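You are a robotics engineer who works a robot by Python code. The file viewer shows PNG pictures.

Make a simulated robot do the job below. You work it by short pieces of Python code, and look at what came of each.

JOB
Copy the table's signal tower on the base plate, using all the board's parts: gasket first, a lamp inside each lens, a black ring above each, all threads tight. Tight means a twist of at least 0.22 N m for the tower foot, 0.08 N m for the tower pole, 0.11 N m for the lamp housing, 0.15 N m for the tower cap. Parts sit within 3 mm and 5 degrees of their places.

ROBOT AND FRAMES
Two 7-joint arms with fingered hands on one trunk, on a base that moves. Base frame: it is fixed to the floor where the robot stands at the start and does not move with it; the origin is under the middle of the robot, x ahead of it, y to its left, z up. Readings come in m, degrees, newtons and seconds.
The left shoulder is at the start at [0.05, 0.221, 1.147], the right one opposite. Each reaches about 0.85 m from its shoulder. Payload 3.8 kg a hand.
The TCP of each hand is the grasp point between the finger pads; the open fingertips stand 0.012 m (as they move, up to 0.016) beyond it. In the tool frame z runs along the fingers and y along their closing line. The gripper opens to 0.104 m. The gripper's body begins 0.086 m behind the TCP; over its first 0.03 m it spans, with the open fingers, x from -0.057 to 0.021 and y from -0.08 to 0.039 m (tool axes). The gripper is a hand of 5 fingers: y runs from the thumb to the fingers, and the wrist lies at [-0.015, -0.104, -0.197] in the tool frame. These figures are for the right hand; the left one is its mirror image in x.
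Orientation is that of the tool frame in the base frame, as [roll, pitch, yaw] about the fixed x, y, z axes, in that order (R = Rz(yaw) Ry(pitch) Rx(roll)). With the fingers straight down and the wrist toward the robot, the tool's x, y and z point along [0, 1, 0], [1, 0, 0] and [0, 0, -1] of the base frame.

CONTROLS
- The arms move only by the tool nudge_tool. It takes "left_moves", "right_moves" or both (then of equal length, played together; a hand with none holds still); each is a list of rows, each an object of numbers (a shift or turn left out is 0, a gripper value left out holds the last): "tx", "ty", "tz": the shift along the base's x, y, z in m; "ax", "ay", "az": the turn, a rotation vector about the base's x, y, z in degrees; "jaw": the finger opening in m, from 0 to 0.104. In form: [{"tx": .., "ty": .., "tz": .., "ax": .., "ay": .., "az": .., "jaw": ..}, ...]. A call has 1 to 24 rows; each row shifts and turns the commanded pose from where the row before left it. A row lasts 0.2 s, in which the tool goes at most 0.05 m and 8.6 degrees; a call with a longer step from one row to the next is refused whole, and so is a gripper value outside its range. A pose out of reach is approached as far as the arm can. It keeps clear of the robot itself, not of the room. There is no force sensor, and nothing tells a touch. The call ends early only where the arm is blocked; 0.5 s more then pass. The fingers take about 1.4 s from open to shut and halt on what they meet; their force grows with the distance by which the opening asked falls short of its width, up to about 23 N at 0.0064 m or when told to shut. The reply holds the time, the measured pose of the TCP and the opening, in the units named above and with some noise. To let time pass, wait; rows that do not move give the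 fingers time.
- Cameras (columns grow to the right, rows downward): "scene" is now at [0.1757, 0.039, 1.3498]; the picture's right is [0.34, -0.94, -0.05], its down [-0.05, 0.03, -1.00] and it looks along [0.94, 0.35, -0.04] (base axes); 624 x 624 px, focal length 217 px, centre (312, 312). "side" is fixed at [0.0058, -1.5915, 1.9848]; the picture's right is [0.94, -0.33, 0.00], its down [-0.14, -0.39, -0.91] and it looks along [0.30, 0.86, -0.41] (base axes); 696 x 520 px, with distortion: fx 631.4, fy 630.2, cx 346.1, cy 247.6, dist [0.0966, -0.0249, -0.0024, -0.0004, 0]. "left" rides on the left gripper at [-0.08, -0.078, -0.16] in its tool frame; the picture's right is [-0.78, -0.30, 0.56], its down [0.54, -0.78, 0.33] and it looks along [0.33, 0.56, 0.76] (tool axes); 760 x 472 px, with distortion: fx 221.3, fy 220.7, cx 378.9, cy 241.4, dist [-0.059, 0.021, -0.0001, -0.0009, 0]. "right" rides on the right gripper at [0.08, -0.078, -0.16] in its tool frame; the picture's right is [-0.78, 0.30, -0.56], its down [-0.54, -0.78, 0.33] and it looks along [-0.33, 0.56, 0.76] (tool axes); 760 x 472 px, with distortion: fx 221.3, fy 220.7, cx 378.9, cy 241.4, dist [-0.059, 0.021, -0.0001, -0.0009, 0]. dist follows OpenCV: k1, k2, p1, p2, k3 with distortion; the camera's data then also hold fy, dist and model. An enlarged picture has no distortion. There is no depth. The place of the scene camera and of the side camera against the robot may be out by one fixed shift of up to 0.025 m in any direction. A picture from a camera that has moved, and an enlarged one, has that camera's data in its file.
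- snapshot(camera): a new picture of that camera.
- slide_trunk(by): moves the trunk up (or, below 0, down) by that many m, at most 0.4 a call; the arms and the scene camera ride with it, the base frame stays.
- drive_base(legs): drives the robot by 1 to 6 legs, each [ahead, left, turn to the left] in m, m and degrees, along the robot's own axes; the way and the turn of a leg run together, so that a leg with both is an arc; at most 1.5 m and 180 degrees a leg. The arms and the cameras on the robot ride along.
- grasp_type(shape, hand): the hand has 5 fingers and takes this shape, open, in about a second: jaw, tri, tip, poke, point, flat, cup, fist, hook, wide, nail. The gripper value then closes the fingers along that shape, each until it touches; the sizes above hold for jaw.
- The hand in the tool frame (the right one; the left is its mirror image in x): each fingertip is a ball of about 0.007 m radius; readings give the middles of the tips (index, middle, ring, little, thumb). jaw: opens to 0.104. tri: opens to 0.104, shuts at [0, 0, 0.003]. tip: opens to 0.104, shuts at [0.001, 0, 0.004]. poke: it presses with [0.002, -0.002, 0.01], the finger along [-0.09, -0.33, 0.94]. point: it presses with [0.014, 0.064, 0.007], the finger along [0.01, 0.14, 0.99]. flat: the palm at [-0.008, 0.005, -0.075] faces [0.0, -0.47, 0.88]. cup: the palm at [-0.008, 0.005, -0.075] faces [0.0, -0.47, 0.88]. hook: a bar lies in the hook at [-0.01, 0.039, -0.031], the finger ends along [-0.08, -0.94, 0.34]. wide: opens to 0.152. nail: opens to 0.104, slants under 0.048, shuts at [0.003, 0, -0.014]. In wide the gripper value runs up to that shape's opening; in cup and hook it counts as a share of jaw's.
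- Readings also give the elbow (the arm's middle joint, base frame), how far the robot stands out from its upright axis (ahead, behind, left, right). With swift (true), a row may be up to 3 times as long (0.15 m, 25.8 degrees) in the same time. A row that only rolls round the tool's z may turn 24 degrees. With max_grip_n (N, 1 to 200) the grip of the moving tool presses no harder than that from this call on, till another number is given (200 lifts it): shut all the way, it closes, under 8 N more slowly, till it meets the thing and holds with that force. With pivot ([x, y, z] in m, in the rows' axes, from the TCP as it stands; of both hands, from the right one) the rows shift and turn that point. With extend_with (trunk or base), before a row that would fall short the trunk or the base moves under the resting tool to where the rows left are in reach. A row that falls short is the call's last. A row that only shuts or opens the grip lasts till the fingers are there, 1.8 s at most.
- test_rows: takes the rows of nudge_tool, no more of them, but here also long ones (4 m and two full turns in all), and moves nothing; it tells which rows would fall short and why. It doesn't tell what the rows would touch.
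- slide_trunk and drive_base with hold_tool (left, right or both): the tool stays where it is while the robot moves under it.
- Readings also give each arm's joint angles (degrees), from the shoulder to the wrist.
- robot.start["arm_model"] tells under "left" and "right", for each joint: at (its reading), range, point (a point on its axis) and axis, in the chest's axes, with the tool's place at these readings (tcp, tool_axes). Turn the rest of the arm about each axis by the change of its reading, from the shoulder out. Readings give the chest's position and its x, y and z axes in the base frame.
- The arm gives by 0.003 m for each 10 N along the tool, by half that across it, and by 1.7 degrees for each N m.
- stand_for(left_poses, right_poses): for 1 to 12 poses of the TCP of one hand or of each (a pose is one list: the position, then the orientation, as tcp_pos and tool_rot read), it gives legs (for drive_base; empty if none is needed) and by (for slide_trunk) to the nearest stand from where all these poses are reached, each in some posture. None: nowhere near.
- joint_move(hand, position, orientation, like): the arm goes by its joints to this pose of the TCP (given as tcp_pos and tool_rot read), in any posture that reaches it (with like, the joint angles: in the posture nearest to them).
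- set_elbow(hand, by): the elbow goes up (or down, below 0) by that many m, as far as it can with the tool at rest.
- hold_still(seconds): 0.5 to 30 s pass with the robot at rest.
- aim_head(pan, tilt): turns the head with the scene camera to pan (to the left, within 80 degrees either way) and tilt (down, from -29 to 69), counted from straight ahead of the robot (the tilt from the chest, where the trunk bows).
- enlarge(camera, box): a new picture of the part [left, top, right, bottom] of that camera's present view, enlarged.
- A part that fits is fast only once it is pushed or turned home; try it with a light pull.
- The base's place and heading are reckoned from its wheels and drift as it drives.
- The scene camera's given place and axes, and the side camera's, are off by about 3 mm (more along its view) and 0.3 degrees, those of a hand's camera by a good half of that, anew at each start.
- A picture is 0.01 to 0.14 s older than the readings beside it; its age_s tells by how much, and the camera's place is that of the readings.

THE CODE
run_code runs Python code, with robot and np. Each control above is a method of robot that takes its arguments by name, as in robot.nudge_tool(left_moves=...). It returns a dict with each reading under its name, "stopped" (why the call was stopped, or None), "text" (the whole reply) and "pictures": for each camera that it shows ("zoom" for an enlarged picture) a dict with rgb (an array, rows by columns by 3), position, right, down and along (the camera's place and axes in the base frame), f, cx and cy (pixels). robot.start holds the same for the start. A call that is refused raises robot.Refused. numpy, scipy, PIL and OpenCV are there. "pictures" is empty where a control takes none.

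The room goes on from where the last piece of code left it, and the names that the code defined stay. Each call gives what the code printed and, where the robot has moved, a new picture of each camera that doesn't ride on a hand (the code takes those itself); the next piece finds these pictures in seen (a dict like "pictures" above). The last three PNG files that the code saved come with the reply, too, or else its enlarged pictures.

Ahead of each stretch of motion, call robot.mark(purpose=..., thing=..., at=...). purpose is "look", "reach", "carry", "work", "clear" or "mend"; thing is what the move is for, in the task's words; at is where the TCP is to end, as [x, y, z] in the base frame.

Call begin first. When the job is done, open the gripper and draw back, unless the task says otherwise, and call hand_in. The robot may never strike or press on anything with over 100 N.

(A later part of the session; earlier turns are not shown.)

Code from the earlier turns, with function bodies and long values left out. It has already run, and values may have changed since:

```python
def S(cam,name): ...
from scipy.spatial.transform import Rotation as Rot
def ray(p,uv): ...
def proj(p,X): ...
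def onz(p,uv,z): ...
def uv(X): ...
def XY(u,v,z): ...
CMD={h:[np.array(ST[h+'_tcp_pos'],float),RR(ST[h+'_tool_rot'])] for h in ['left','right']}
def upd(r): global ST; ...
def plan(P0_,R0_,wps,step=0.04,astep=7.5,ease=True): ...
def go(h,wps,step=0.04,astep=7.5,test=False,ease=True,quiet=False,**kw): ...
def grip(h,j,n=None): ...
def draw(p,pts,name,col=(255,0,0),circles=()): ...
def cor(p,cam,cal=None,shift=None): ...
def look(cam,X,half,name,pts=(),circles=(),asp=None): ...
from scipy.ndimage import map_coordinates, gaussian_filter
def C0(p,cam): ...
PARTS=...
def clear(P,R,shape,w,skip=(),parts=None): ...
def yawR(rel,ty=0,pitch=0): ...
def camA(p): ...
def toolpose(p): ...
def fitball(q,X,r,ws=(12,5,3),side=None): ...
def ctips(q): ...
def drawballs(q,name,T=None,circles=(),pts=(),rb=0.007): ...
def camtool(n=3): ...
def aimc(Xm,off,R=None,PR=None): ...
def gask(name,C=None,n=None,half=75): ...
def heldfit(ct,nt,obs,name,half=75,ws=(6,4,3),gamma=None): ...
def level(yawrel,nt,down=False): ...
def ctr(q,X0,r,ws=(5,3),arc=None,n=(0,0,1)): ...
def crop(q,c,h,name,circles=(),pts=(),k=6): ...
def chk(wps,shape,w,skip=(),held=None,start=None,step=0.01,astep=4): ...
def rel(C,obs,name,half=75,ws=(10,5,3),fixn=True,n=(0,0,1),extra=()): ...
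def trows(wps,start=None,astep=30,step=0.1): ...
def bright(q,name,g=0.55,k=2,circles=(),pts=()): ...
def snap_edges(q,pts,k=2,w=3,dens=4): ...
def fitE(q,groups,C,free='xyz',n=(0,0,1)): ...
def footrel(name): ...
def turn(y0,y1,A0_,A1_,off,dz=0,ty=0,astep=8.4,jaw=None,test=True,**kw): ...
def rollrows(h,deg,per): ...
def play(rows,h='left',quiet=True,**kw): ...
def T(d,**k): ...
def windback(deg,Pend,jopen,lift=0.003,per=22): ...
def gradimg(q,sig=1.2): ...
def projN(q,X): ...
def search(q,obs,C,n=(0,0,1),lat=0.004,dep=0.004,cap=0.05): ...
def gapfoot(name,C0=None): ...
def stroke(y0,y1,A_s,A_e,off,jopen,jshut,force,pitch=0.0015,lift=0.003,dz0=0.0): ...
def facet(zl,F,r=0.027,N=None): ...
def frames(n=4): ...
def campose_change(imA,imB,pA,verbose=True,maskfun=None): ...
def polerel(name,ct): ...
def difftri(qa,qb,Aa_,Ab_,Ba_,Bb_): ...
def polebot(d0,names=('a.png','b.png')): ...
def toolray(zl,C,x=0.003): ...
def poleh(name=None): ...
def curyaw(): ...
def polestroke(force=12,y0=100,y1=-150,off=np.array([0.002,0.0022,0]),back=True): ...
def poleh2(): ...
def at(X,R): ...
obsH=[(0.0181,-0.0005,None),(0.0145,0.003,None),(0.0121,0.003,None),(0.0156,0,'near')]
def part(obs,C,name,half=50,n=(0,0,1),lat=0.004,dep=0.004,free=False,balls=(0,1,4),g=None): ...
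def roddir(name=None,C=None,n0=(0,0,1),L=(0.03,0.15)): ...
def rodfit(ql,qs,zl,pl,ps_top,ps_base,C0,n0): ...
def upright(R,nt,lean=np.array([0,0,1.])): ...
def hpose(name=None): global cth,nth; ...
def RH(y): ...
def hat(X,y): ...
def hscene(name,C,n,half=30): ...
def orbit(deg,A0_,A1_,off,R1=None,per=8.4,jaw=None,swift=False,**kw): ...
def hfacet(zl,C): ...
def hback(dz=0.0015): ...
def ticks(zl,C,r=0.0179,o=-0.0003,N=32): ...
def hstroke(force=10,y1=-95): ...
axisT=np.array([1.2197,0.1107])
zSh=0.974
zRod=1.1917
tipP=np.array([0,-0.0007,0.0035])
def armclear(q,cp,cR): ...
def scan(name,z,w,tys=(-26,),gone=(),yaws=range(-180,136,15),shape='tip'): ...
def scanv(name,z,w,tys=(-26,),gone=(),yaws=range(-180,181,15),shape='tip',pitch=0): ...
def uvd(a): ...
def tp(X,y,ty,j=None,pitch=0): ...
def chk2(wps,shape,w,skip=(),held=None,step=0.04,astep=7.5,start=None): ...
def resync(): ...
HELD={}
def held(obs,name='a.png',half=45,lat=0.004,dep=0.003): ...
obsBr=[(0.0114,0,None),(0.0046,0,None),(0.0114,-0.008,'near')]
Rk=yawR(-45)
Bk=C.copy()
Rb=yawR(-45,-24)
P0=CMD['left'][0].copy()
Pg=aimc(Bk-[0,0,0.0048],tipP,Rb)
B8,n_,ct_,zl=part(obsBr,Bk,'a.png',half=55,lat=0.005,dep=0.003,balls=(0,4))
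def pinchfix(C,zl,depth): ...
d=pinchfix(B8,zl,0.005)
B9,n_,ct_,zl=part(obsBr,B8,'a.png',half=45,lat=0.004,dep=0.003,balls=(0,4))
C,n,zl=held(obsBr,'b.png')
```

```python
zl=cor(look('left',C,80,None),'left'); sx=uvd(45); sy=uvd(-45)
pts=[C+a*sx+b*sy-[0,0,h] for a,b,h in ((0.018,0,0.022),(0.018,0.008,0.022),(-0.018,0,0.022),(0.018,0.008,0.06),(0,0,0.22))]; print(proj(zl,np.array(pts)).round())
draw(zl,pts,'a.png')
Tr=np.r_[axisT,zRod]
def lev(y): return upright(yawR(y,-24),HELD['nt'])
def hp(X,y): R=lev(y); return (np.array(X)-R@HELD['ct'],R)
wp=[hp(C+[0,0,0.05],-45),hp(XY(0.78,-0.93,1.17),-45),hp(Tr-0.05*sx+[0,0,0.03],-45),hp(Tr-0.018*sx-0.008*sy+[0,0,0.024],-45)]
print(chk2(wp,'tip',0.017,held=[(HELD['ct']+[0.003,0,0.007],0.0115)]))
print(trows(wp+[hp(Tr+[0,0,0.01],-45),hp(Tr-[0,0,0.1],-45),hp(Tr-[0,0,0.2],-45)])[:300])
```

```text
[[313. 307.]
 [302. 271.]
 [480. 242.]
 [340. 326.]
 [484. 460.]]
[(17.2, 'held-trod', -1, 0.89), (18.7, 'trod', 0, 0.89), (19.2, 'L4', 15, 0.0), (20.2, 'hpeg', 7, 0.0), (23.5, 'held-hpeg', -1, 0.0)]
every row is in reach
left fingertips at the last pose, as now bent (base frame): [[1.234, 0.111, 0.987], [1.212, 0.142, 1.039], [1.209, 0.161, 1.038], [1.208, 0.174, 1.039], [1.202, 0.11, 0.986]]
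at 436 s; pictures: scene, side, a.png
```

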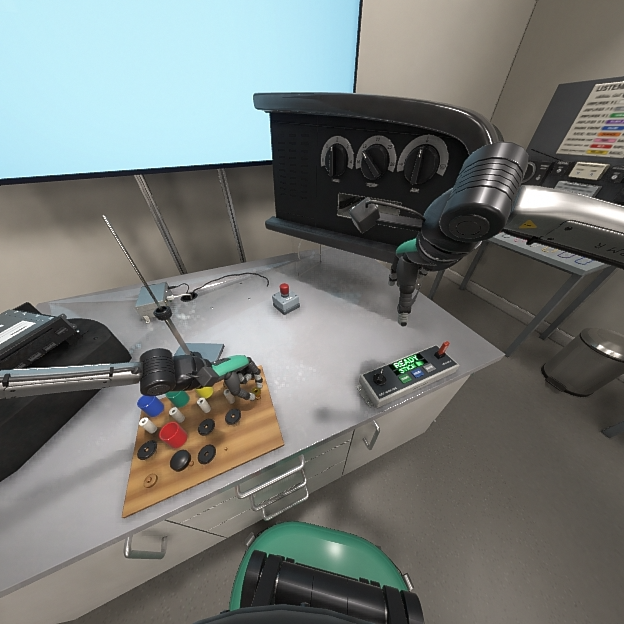

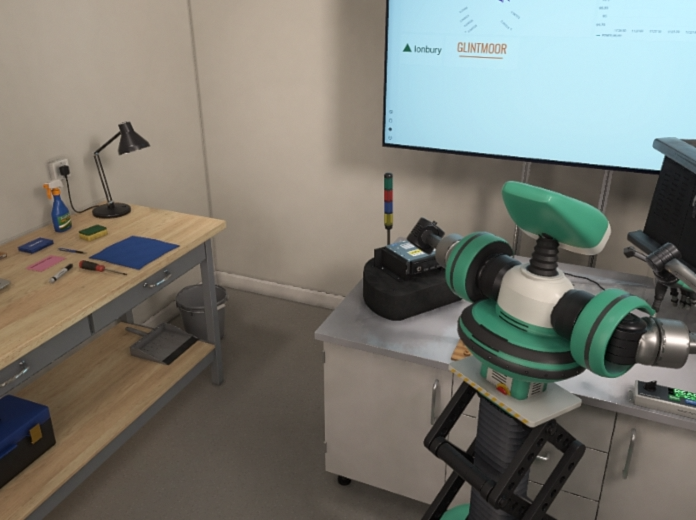

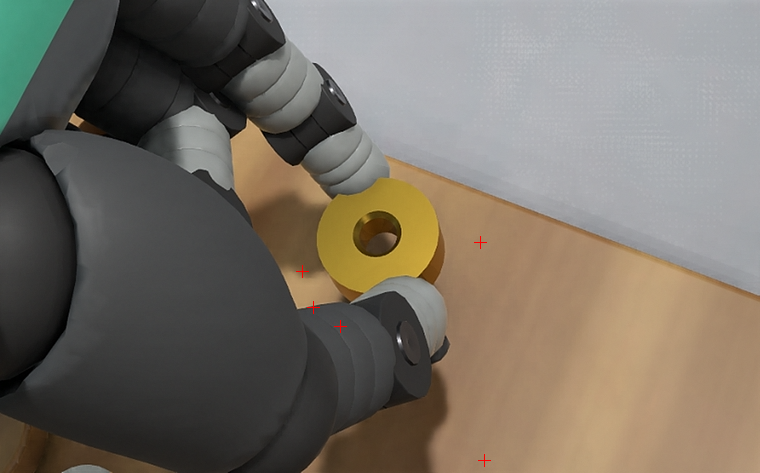

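```python
go('left',wp,step=0.04)
C,n,zl=held(obsBr,'a.png'); zs=look('scene',Tr+[0,0,0.012],35,'b.png',pts=[Tr]); zt=look('left',Tr,30,'c.png',pts=[Tr])
```

```text
left t 439.2 P [1.2124 0.0936 1.214 ] dP(mm) [-0.4 -0.2  0.5] dR [ 0.05 -0.08 -0.64] gap 0.0172 q [108.9, 84.6, -75.4, 81.7, 116.7, -83.0, -2.8] el [0.8317, 0.065, 1.2282]
pose [1.2137 0.09   1.2158] tilt(deg) x,y [0.  0.3] inl 150 / 157
part [1.2137 0.09   1.2158] score 0.86 in tool [-0.002  -0.     -0.0014] tips-part(mm) [[16.0, 0.7, -5.2], [-15.6, -0.8, -5.3]]
axis in tool 24.0 2.9
at 439 s; pictures: scene, side, a.png, b.png, c.png
```

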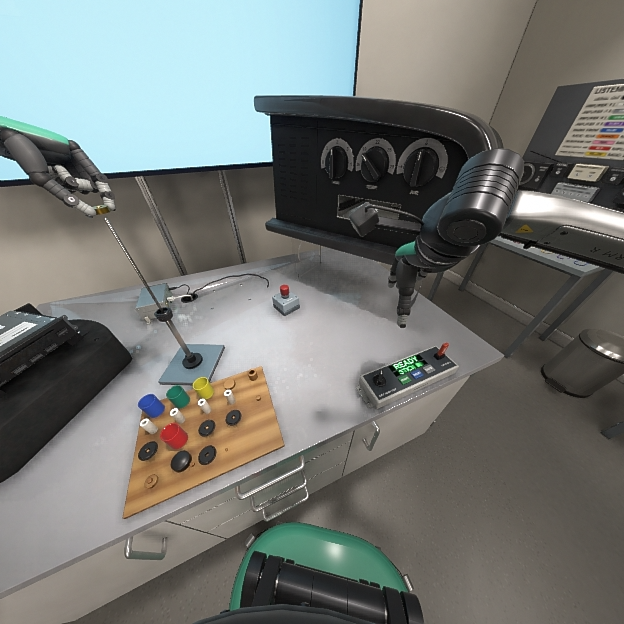

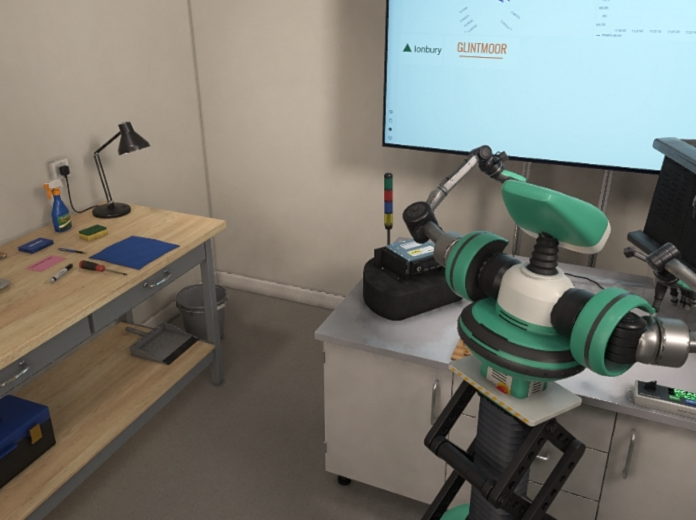

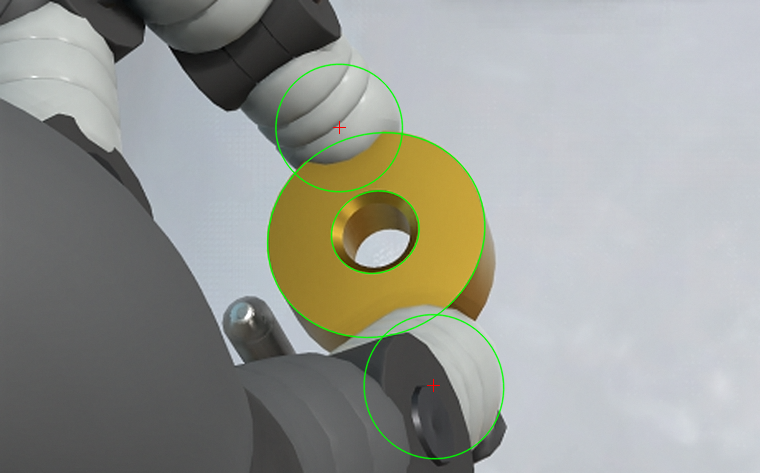

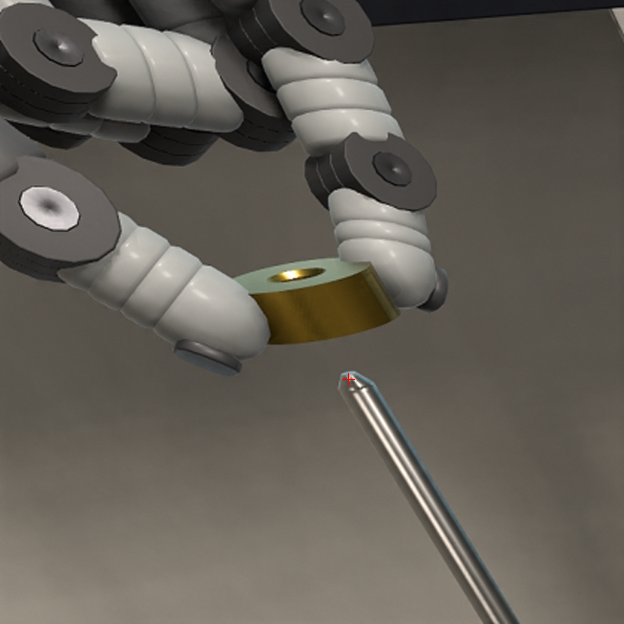

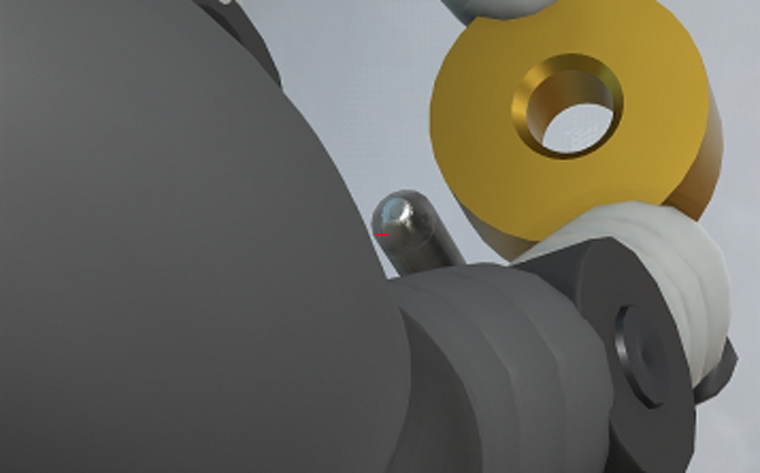

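```python
qs=cor(zs,'scene'); qt=cor(zt,'left')
Cs,s=search(qs,[(0.0114,0,None),(0.0046,0,None),(0.0114,-0.0085,'near')],C,lat=0.005,dep=0); print(Cs,s,proj(qs,Cs))
def onray(q,px,near):
    c=np.array(q['position']); v=ray(q,px); v=v[1] if isinstance(v,tuple) else v; v=v/np.linalg.norm(v); return c+v*((np.array(near)-c)@v)
d=difftri(qt,qs,onray(qt,(398,210),Tr),onray(qs,(349,373),Tr),C,Cs)
TipL=C+d; TipS=Cs+d; print('tip, left frame',TipL,'scene frame',TipS)
Rt=CMD['left'][1].copy(); Pt=CMD['left'][0]+d; print('commanded place of the hole at the tip',Pt+Rt@HELD['ct'])
go('left',[(Pt+[0,0,0.018],Rt),(Pt+[0,0,0.0105],Rt)],step=0.012)
C,n,zl=held(obsBr,'a.png'); qs=cor(look('scene',Tr+[0,0,0.005],25,None),'scene')
Cs,s=search(qs,[(0.0114,0,None),(0.0046,0,None),(0.0114,-0.0085,'near')],C,lat=0.005,dep=0)
def sceneoff(qs,Cs,Ref):
    c=np.array(qs['position']); v=Cs-c; t=((Ref[:2]-c[:2])@v[:2])/(v[:2]@v[:2]); X=c+t*v; sd=np.cross(v,[0,0,1.]); sd/=np.linalg.norm(sd)
    print('scene: over ref %.1f mm, to the right %.2f mm'%((X[2]-Ref[2])*1000,(X-Ref)@sd*1000)); return (X-Ref)@sd,sd,X[2]-Ref[2]
sceneoff(qs,Cs,TipS); print('left',(C-TipL)*1000); draw(qs,[TipS],'b.png',circles=[(Cs,0.0114),(Cs-[0,0,0.0085],0.0114),(Cs-[0,0,0.0085],0.0046)])
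```

```text
[1.2132 0.09   1.2145] 0.8639336195625027 [297.0211 274.7231]
A-B (mm) [  6.4  18.3 -21.3] miss [0.0001, 0.0001]
tip, left frame [1.22   0.1083 1.1944] scene frame [1.2195 0.1083 1.1932]
commanded place of the hole at the tip [1.2191 0.1109 1.1943]
left t 440.4 P [1.2174 0.1119 1.2015] dP(mm) [-1.8 -0.2 -1.2] dR [ 0.05 -0.17 -0.6 ] gap 0.0173 q [107.4, 83.2, -75.7, 77.2, 116.9, -82.7, -6.4] el [0.838, 0.0606, 1.2267]
pose [1.2186 0.1102 1.2056] tilt(deg) x,y [-0.1  0.1] inl 147 / 156
part [1.2186 0.1102 1.2056] score 0.87 in tool [-0.0018 -0.0003 -0.0015] tips-part(mm) [[16.3, 0.6, -5.2], [-15.6, -1.9, -5.7]]
axis in tool 24.2 2.7
scene: over ref 10.1 mm, to the right -1.11 mm
left [-1.4451  1.9055 11.1756]
at 440 s; pictures: scene, side, a.png, b.png
```

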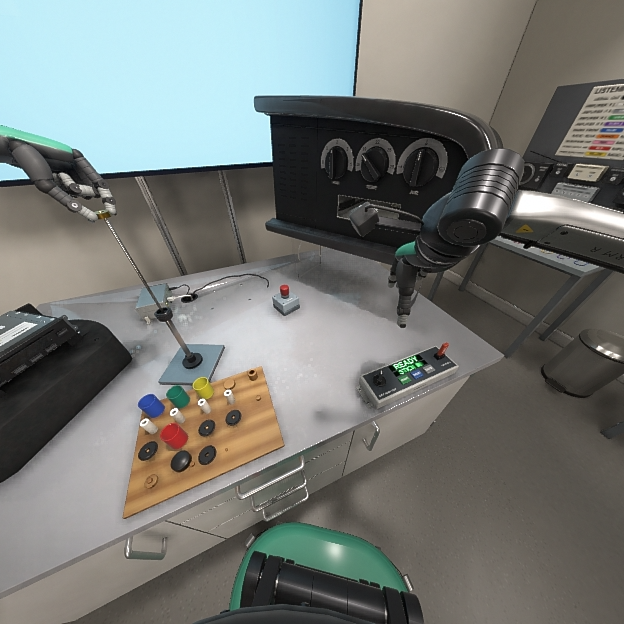

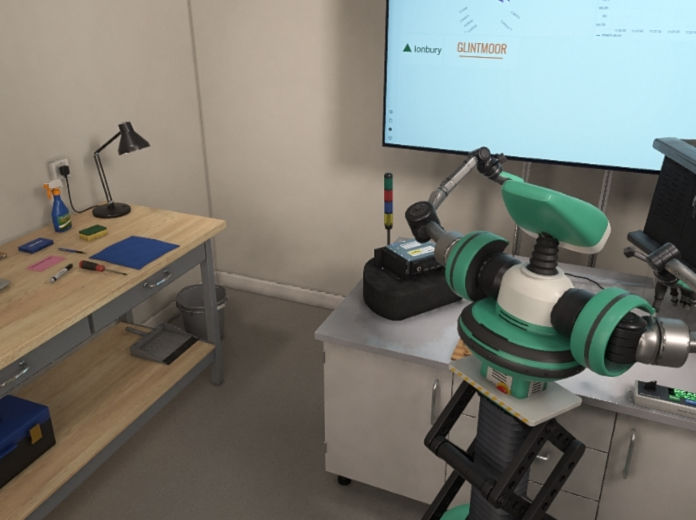

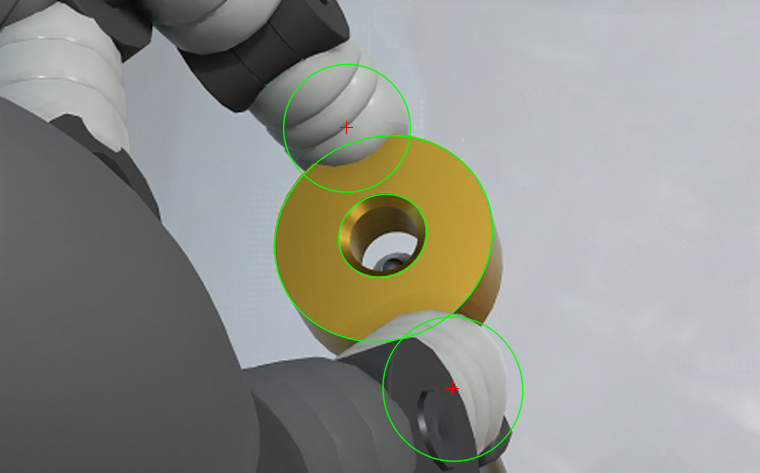

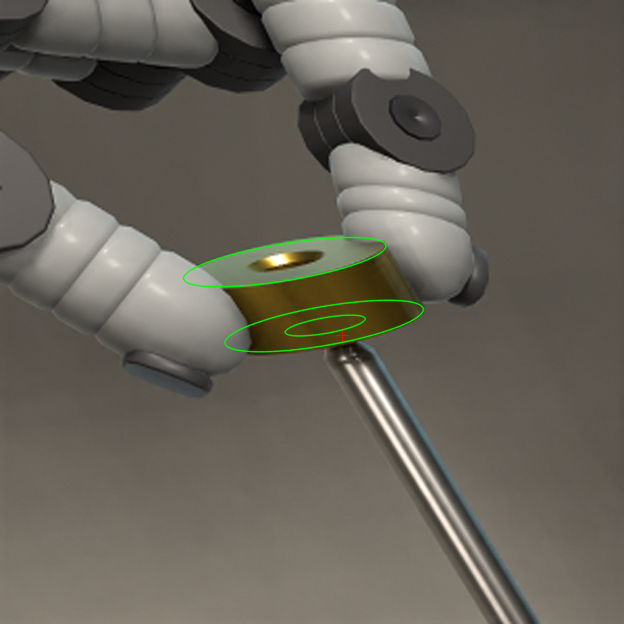

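```python
Xt=onz(zl,(393,264),C[2]-0.0101); e=Xt-C; print(e*1000)
Pc=CMD['left'][0]+[e[0],e[1],0]
go('left',[(Pc+[0,0,-0.001],Rt),(Pc+[0,0,-0.022],Rt)],step=0.005,ease=False)
C,n,zl=held(obsBr,'a.png')
def housing_from_above(name=None):
    X=np.r_[axisT,zSh]; q=cor(look('left',X,30,None),'left'); H,s=search(q,obsH,X,lat=0.006,dep=0.0); print('housing in left frame',H,round(s,2))
    if name: draw(q,[],name,circles=[(H,0.0181),(H+[0,0,0.003],0.0121)])
    return H
H=housing_from_above('b.png'); print((C-H)*1000); S('left','c.png');
```

```text
[  1.3244   0.345  -10.1   ]
left t 441.7 P [1.2185 0.1124 1.1801] dP(mm) [-2.  -0.1 -0.6] dR [ 0.05 -0.17 -0.6 ] gap 0.0173 q [104.9, 85.0, -76.7, 79.3, 118.0, -79.7, -7.8] el [0.8299, 0.064, 1.2214]
pose [1.219  0.1107 1.1822] tilt(deg) x,y [-0.5  0.1] inl 138 / 159
part [1.219  0.1107 1.1822] score 0.85 in tool [-0.0019 -0.0004 -0.0017] tips-part(mm) [[16.4, 0.5, -5.4], [-15.6, -1.9, -6.0]]
axis in tool 24.1 2.4
housing in left frame [1.2198 0.1108 0.974 ] 0.93
[ -0.8579  -0.1736 208.2131]
at 442 s; pictures: scene, side, a.png, b.png, c.png
```

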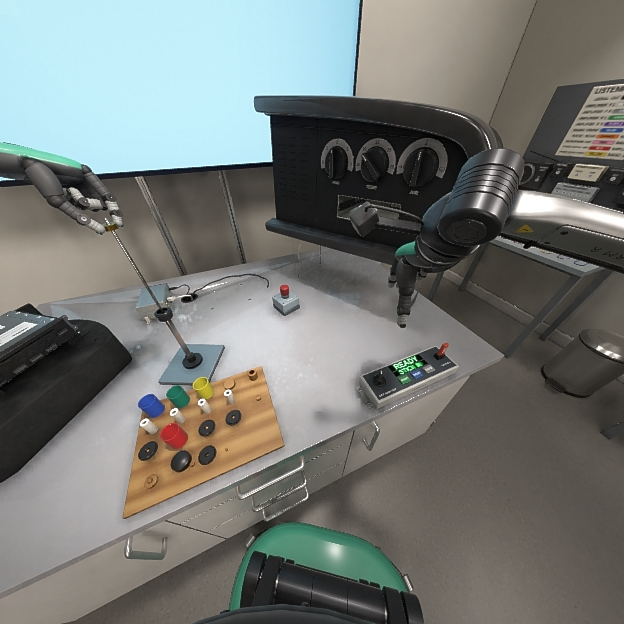

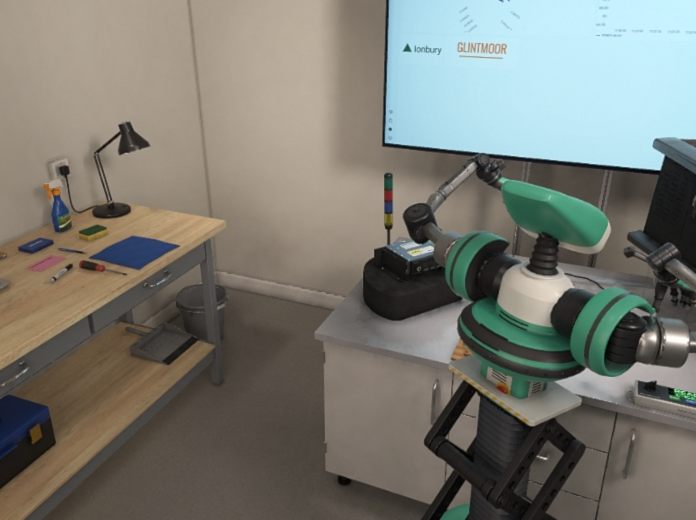

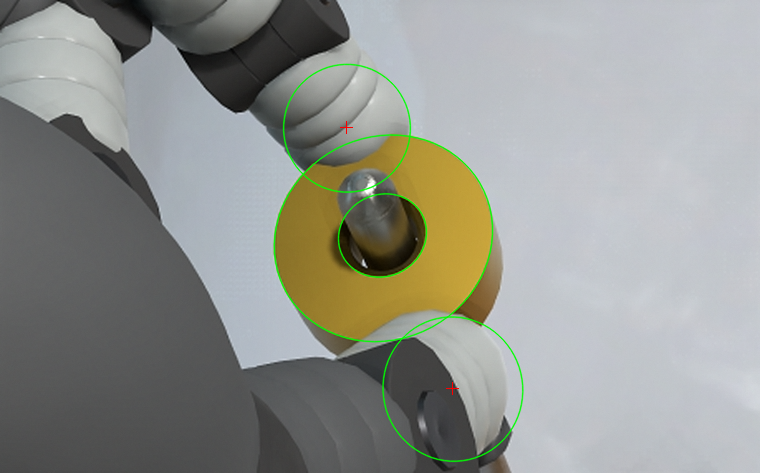

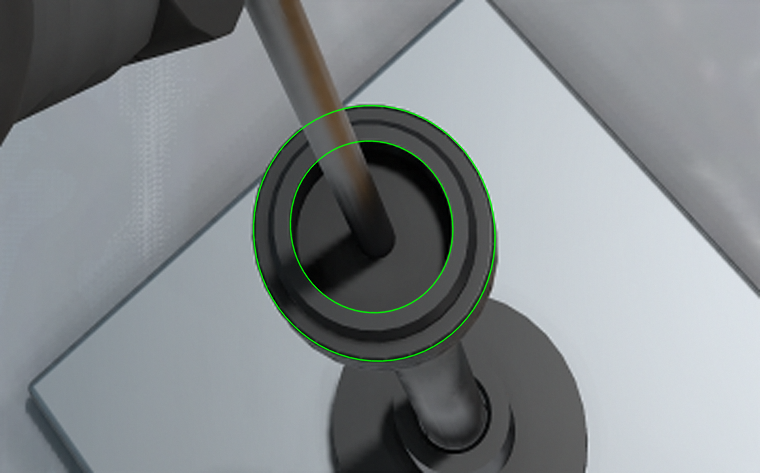

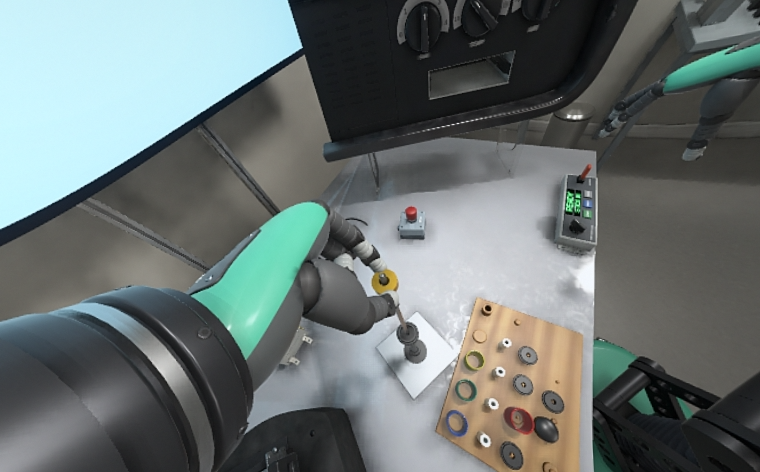

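```python
go('left',[(CMD['left'][0]+[0.0002,0.0002,-0.10],Rt)],step=0.018)
C,n,zl=held(obsBr,'a.png'); H=housing_from_above(); print((C-H)*1000); S('left','c.png');
```

```text
left t 443.6 P [1.2191 0.1114 1.0789] dP(mm) [-1.6 -1.3 -1.8] dR [ 0.05  0.01 -0.48] gap 0.0173 q [95.3, 90.4, -82.3, 85.5, 122.8, -66.1, -15.2] el [0.8043, 0.0611, 1.2037]
pose [1.2194 0.1092 1.081 ] tilt(deg) x,y [-0.5 -0.1] inl 137 / 147
part [1.2194 0.1092 1.081 ] score 0.82 in tool [-0.0017 -0.0003 -0.0016] tips-part(mm) [[16.3, 0.4, -5.2], [-15.6, -2.1, -5.8]]
axis in tool 24.4 2.3
housing in left frame [1.2196 0.1101 0.9739] 0.81
[ -0.1998  -0.86   107.0415]
at 444 s; pictures: scene, side, a.png, c.png
```

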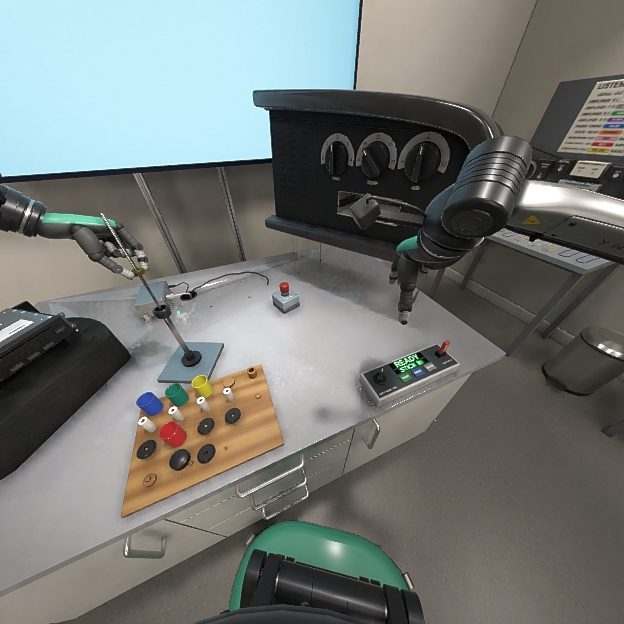

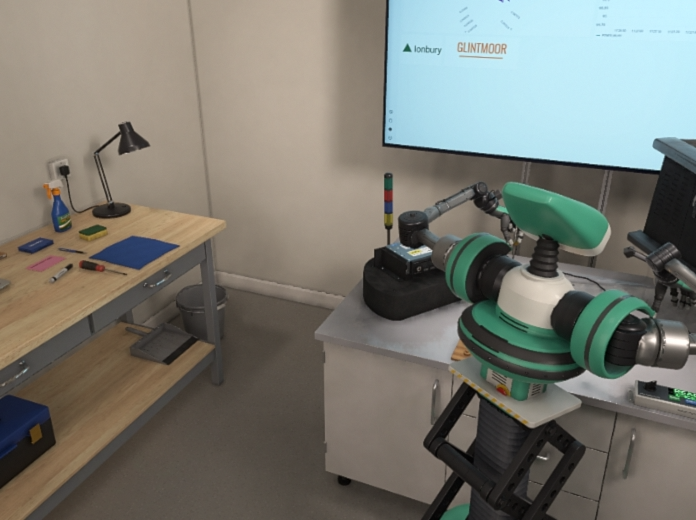

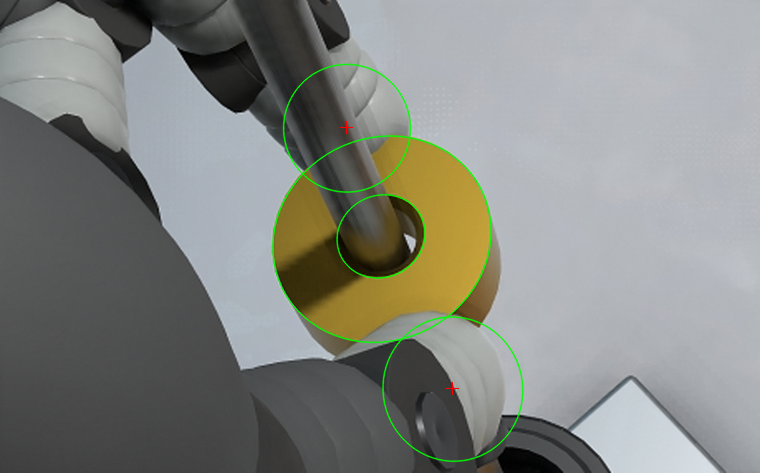

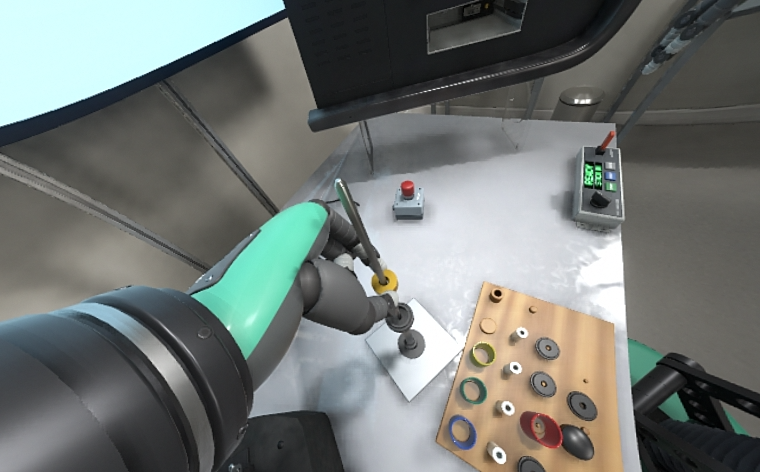

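```python
robot.mark(purpose='carry',thing='brass disc',at=[1.2209,0.1134,0.9907])
go('left',[(CMD['left'][0]+[0.0002,0.0007,-0.088],Rt)],step=0.018)
C,n,zl=held(obsBr,'a.png',half=45)
print(C,n)
qs=cor(look('scene',np.r_[axisT,0.985],22,None),'scene'); bright(qs,'b.png',k=1,g=0.8)
```

```text
left t 445.2 P [1.2187 0.1128 0.9927] dP(mm) [-2.2 -0.6  0. ] dR [ 0.15 -0.17 -0.5 ] gap 0.0193 q [86.8, 90.8, -87.9, 85.8, 128.9, -54.6, -24.9] el [0.8046, 0.0621, 1.1988]
pose [1.2184 0.1103 0.997 ] tilt(deg) x,y [-0.7  1. ] inl 136 / 140
part [1.2184 0.1103 0.997 ] score 0.81 in tool [-0.0023 -0.0009 -0.0023] tips-part(mm) [[16.1, 0.5, -5.9], [-14.6, -1.0, -6.3]]
axis in tool 23.3 2.3
[1.2184 0.1103 0.997 ] [-0.0122  0.0173  0.9998]
at 445 s; pictures: scene, side, a.png, b.png
```

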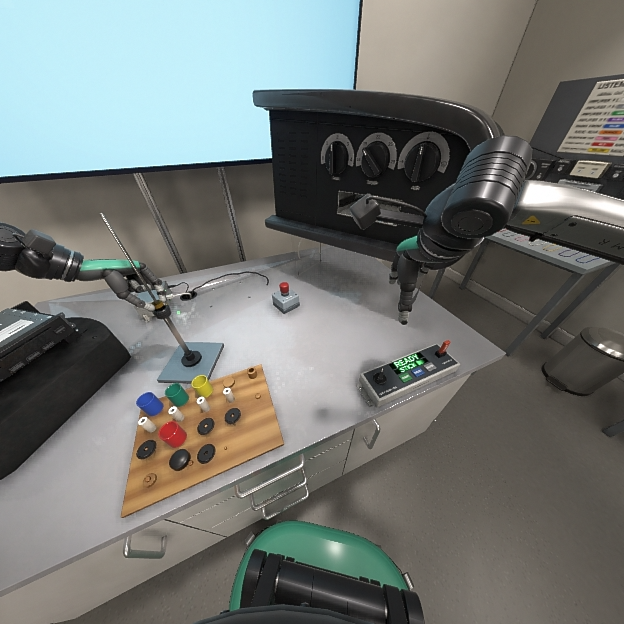

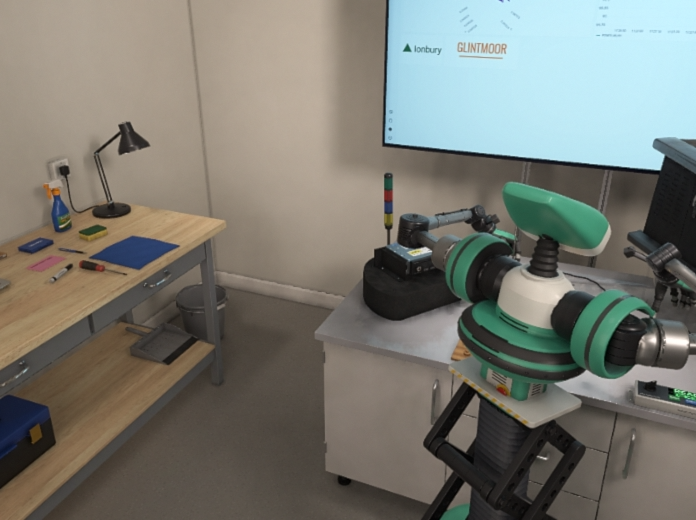

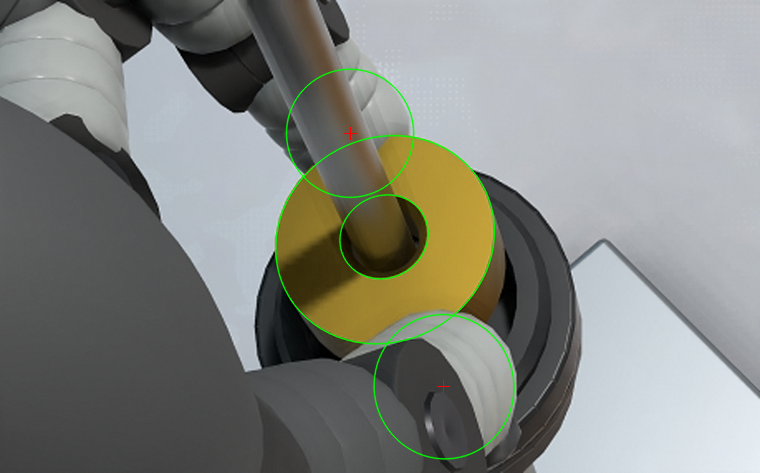

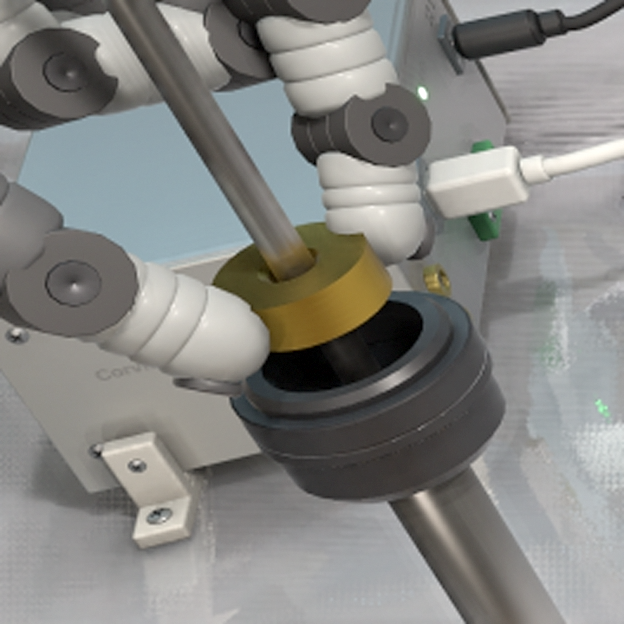

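```python
go('left',[(CMD['left'][0]+[0.0003,0.0003,-0.0055],Rt)],step=0.008)
robot.mark(purpose='clear',thing='brass disc',at=CMD['left'][0].round(4).tolist())
grip('left',0.04)
ql=cor(look('left',np.r_[axisT,0.977],40,None),'left'); bright(ql,'a.png',k=1,g=0.8)
qs=cor(look('scene',np.r_[axisT,0.98],18,None),'scene'); bright(qs,'b.png',k=1,g=0.8)
```

```text
left t 445.8 P [1.2187 0.1123 0.9876] dP(mm) [-2.5 -1.4  0.4] dR [ 0.05 -0.08 -0.64] gap 0.0194 q [86.2, 90.6, -88.3, 85.5, 129.3, -54.1, -25.6] el [0.805, 0.0644, 1.1991]
left t 447.6 P [1.2187 0.1122 0.9879] dP(mm) [-2.5 -1.5  0.7] dR [ 0.25 -0.07 -0.54] gap 0.04 q [86.3, 90.6, -88.3, 85.5, 129.3, -54.0, -25.5] el [0.805, 0.0644, 1.1991]
tips [[0.001, 0.0272, 0.0035], [0.0087, -0.0035, -0.0482], [0.025, -0.0062, -0.056], [0.0362, -0.0081, -0.0626], [-0.0007, -0.0278, 0.0024]]
at 448 s; pictures: scene, side, a.png, b.png
```

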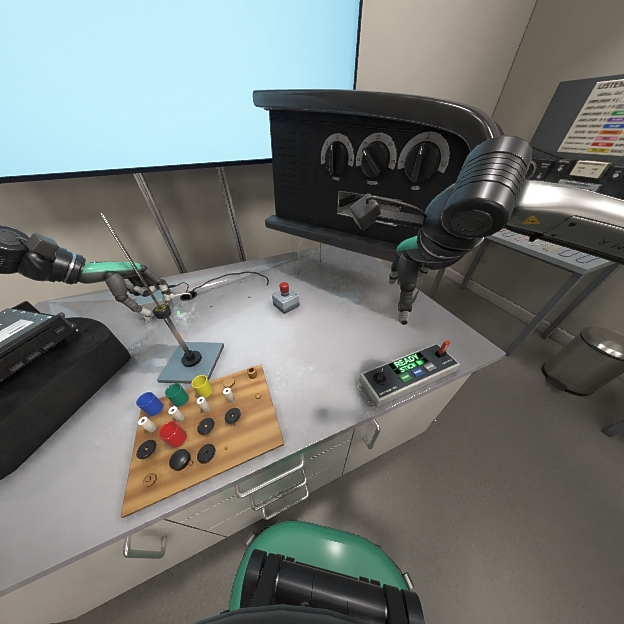

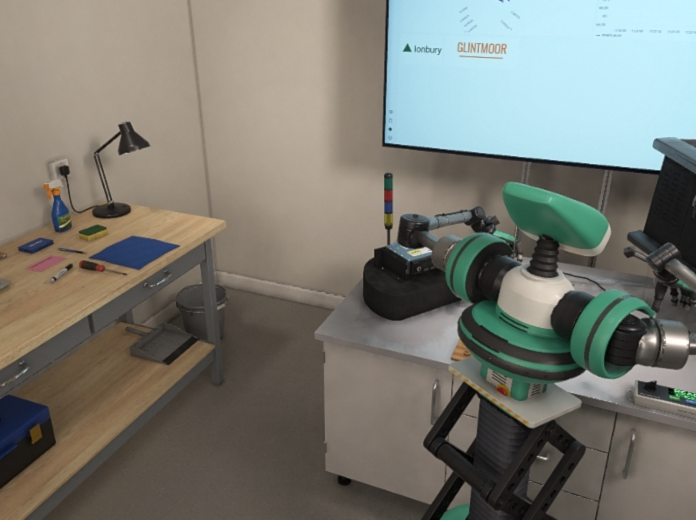

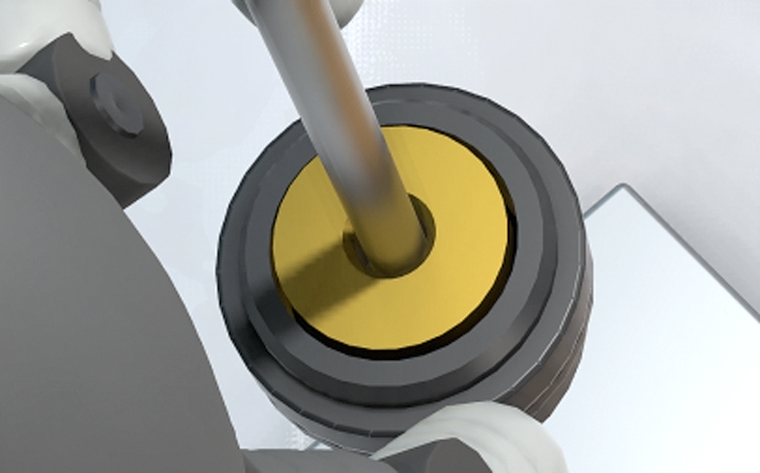

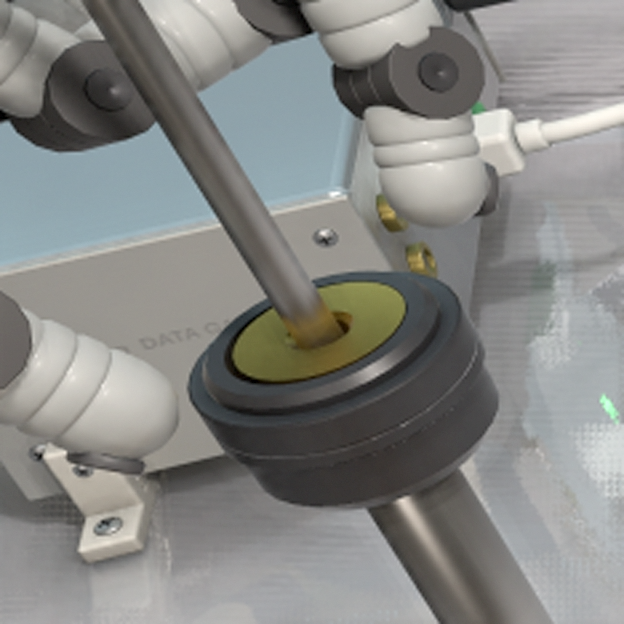

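```python
for nm in ['L1','L3','L4']:
    scan(nm,0.807,0.030,tys=(-24,))
scan('yellow',0.812,0.048,tys=(-24,),gone=('L4',))
scan('blue',0.812,0.048,tys=(-24,),gone=('L4','yellow'))
scan('red',0.812,0.048,tys=(-24,),gone=('L4','yellow','blue'))
print(uv(CMD['left'][0]), curyaw())
print(obsBr, obsH)
```

```text
L1 []
L3 [(-24, 75, 2.8, 'red', 0.24)]
L4 [(-24, -180, 13.9, 'ring4', 0.09), (-24, -165, 14.4, 'ring4', 0.06), (-24, -150, 16.4, 'ring4', 0.04), (-24, -135, 12.8, 'thous', 0.01), (-24, -75, 10.7, 'L3', 0.04), (-24, -60, 9.4, 'yellow', 0.08), (-24, -45, 5.0, 'yellow', 0.12), (-24, 0, 3.7, 'yellow', 0.21), (-24, 15, 5.6, 'L3', 0.23), (-24, 30, 4.9, 'L3', 0.24), (-24, 45, 7.9, 'L3', 0.23), (-24, 60, 12.7, 'L3', 0.22)]
yellow [(-24, -45, 6.7, 'green', 0.1), (-24, -30, 10.3, 'green', 0.13), (-24, -15, 4.9, 'L3', 0.15), (-24, 15, 3.1, 'L3', 0.18), (-24, 30, 3.3, 'green', 0.19)]
blue [(-24, -135, 3.3, 'green', 0.03), (-24, -60, 9.1, 'green', 0.17), (-24, -45, 17.1, 'green', 0.19), (-24, -30, 10.5, 'L1', 0.21), (-24, -15, 4.1, 'L1', 0.22), (-24, 15, 3.1, 'L1', 0.22)]
red [(-24, -165, 2.4, 'L2', 0.03), (-24, -150, 3.8, 'thous', 0.01), (-24, -135, 8.1, 'thous', 0.02), (-24, -120, 13.2, 'L3', 0.04), (-24, -105, 13.0, 'L2', 0.08), (-24, -90, 12.7, 'L2', 0.11), (-24, -75, 9.3, 'L2', 0.15), (-24, -60, 9.3, 'L2', 0.18), (-24, -45, 10.3, 'L2', 0.22), (-24, -30, 3.9, 'L2', 0.24), (-24, 75, 19.0, 'ring1', 0.27), (-24, 90, 18.0, 'ring1', 0.26), (-24, 105, 18.5, 'ring1', 0.23)]
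[ 0.906  -0.8268  0.9872] -44.99815113987586
[(0.0114, 0, None), (0.0046, 0, None), (0.0114, -0.008, 'near')] [(0.0181, -0.0005, None), (0.0145, 0.003, None), (0.0121, 0.003, None), (0.0156, 0, 'near')]
at 448 s; pictures: none, as the robot has not moved
```

```python
PARTS['thous']=(PARTS['thous'][0],0.0181,0.955,0.977)
P0=CMD['left'][0].copy()
L=np.r_[PARTS['L4'][0],0.815]
for ya,yb in ((-45,-45),(-35,-30),(-30,-20)):
  for dd in (0.04,0.05,0.06):
    wps=[(P0+[-0.004,0.02,0.008],Rt),(P0+dd*uvd(75)+[0,0,0.012],yawR(ya,-24)),(XY(0.81,-0.785,0.965),yawR(yb,-24)),tp(L+[-0.02,0.02,0.075],-55,-24),tp(L+[0,0,0.03],-60,-24,0.030)]
    print(ya,yb,dd,chk2(wps,'tip',0.04))
print(go('left',wps,test=True))
```

```text
-45 -45 0.04 [(-1.4, 'thous', 0, 0.28), (4.7, 'trod', 2, 0.28), (14.2, 'tpole', 0, 0.28), (27.9, 'L4', 7, 0.85), (34.7, 'L3', 7, 0.85)]
-45 -45 0.05 [(2.4, 'thous', 7, 0.0), (10.0, 'trod', 19, 0.0), (18.6, 'tpole', 7, 0.0), (27.9, 'L4', 7, 0.86), (34.7, 'L3', 7, 0.86)]
-45 -45 0.06 [(2.4, 'thous', 7, 0.0), (10.0, 'trod', 19, 0.0), (18.6, 'tpole', 7, 0.0), (27.9, 'L4', 7, 0.86), (34.7, 'L3', 7, 0.86)]
-35 -30 0.04 [(0.7, 'thous', 0, 0.33), (10.0, 'trod', 19, 0.0), (16.9, 'tpole', 0, 0.33), (27.9, 'L4', 7, 0.86), (34.7, 'L3', 7, 0.86)]
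-35 -30 0.05 [(2.4, 'thous', 7, 0.0), (10.0, 'trod', 19, 0.0), (18.6, 'tpole', 7, 0.0), (27.9, 'L4', 7, 0.86), (34.7, 'L3', 7, 0.86)]
-35 -30 0.06 [(2.4, 'thous', 7, 0.0), (10.0, 'trod', 19, 0.0), (18.6, 'tpole', 7, 0.0), (27.9, 'L4', 7, 0.86), (34.7, 'L3', 7, 0.86)]
-30 -20 0.04 [(2.4, 'thous', 7, 0.0), (10.0, 'trod', 19, 0.0), (18.6, 'tpole', 7, 0.0), (27.9, 'L4', 7, 0.88), (34.7, 'L3', 7, 0.88)]
-30 -20 0.05 [(2.4, 'thous', 7, 0.0), (10.0, 'trod', 19, 0.0), (18.6, 'tpole', 7, 0.0), (27.9, 'L4', 7, 0.88), (34.7, 'L3', 7, 0.88)]
-30 -20 0.06 [(2.4, 'thous', 7, 0.0), (10.0, 'trod', 19, 0.0), (18.6, 'tpole', 7, 0.0), (27.9, 'L4', 7, 0.88), (34.7, 'L3', 7, 0.88)]
13 every row is in reach
True
at 448 s; pictures: scene, side
```

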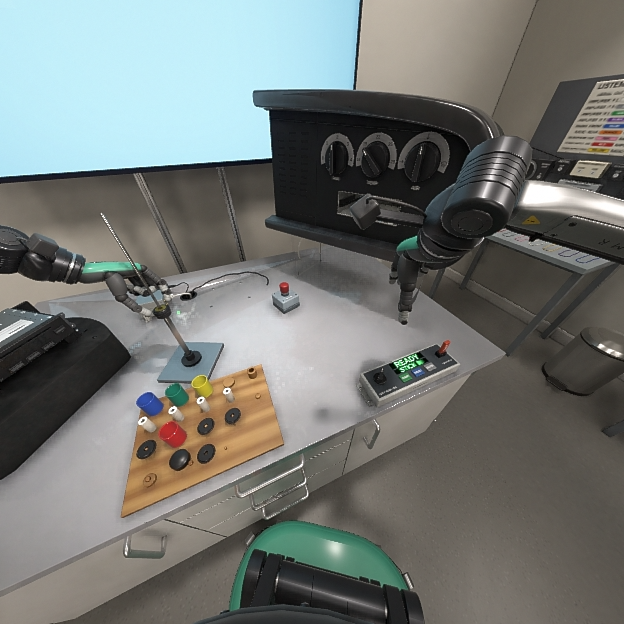

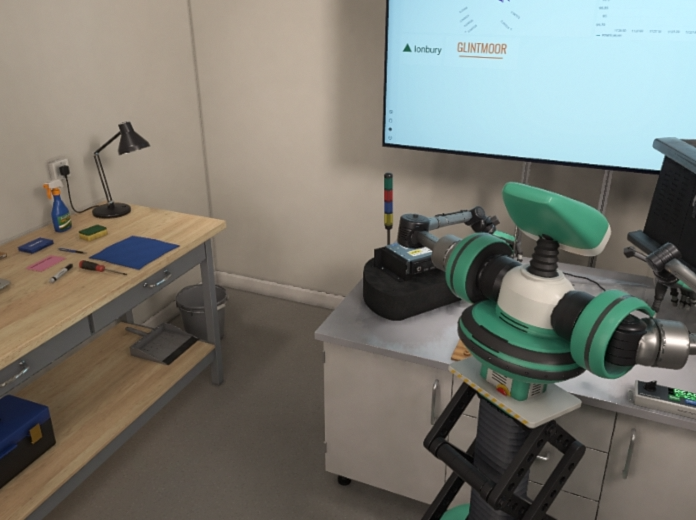

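```python
def chk3(wps,shape,w,skip=(),t0=0.0,t1=1.0,step=0.04,astep=7.5,held=None,start=None):
    """like chk2 with a held cylinder: held=(top centre in tool, axis in tool, radius, length)"""
    from scipy.spatial.transform import Slerp
    P0_,R0_=start or CMD['left']; rows,poses=plan(P0_,R0_,wps,step,astep,True); poses=[(P0_,R0_)]*2+poses+[poses[-1]]*2
    t=np.arange(len(poses)); tt=np.arange(0,len(poses)-1,0.2); Ps=np.stack([np.interp(tt,t,[p[0][k] for p in poses]) for k in range(3)],1); Rs=Slerp(t,Rot.from_matrix([p[1] for p in poses]))(tt).as_matrix()
    best={}
    for Pq in (Ps,gaussian_filter(Ps,(3.5,0),mode='nearest')):
        for i,(P,R) in enumerate(zip(Pq,Rs)):
            f=i/len(tt)
            if f<t0 or f>t1: continue
            for d,k,j in clear(P,R,shape,w,skip=skip):
                if k=='board' and j in (0,7): continue
                if k not in best or d<best[k][0]: best[k]=(d,k,j,round(f,2))
            if held is not None:
                ct,nt,rad,ln=held; X=P+R@ct
                for k,(c,r_,z0,z1) in PARTS.items():
                    if k in skip: continue
                    dr=max(np.linalg.norm(X[:2]-c)-r_-rad,0); dz=max(X[2]-ln-z1,z0-X[2],0); d=round(float(np.hypot(dr,dz))*1000,1); kk='held-'+k
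                    if kk not in best or d<best[kk][0]: best[kk]=(d,kk,-1,round(f,2))
    return sorted(best.values())[:6]
wps=[(P0+[-0.004,0.02,0.008],Rt),(P0+0.062*uvd(75)+[0,0,0.012],yawR(-45,-24)),(XY(0.805,-0.785,0.965),yawR(-47,-24)),tp(L+[-0.02,0.02,0.075],-55,-24),tp(L+[0,0,0.022],-60,-24,0.030)]
print(chk3(wps,'tip',0.04,t0=0.2))
robot.mark(purpose='reach',thing='lamp',at=tp(L-[0,0,0.008],-60,-24)[0].round(4).tolist())
go('left',wps)
obsL=[(0.0085,0,None),(0.0045,0,None)]
ql=cor(look('left',L,45,None),'left'); bright(ql,'a.png',k=1,g=1.0,circles=[(L,0.0085)])
S('left','b.png');
```

```text
[(8.0, 'thous', 0, 0.3), (17.6, 'trod', 2, 0.31), (21.4, 'L4', 7, 0.86), (23.4, 'tpole', 0, 0.31), (29.4, 'L3', 7, 0.86), (36.0, 'yellow', 15, 0.86)]
left t 450.5 P [ 1.1715 -0.0789  0.8403] dP(mm) [-1.7 -1.   0.1] dR [-0.02 -0.09 -0.36] gap 0.0314 q [72.9, 89.9, -99.7, 112.5, 121.1, -29.0, -27.0] el [0.8052, 0.0609, 1.1789]
at 450 s; pictures: scene, side, a.png, b.png
```

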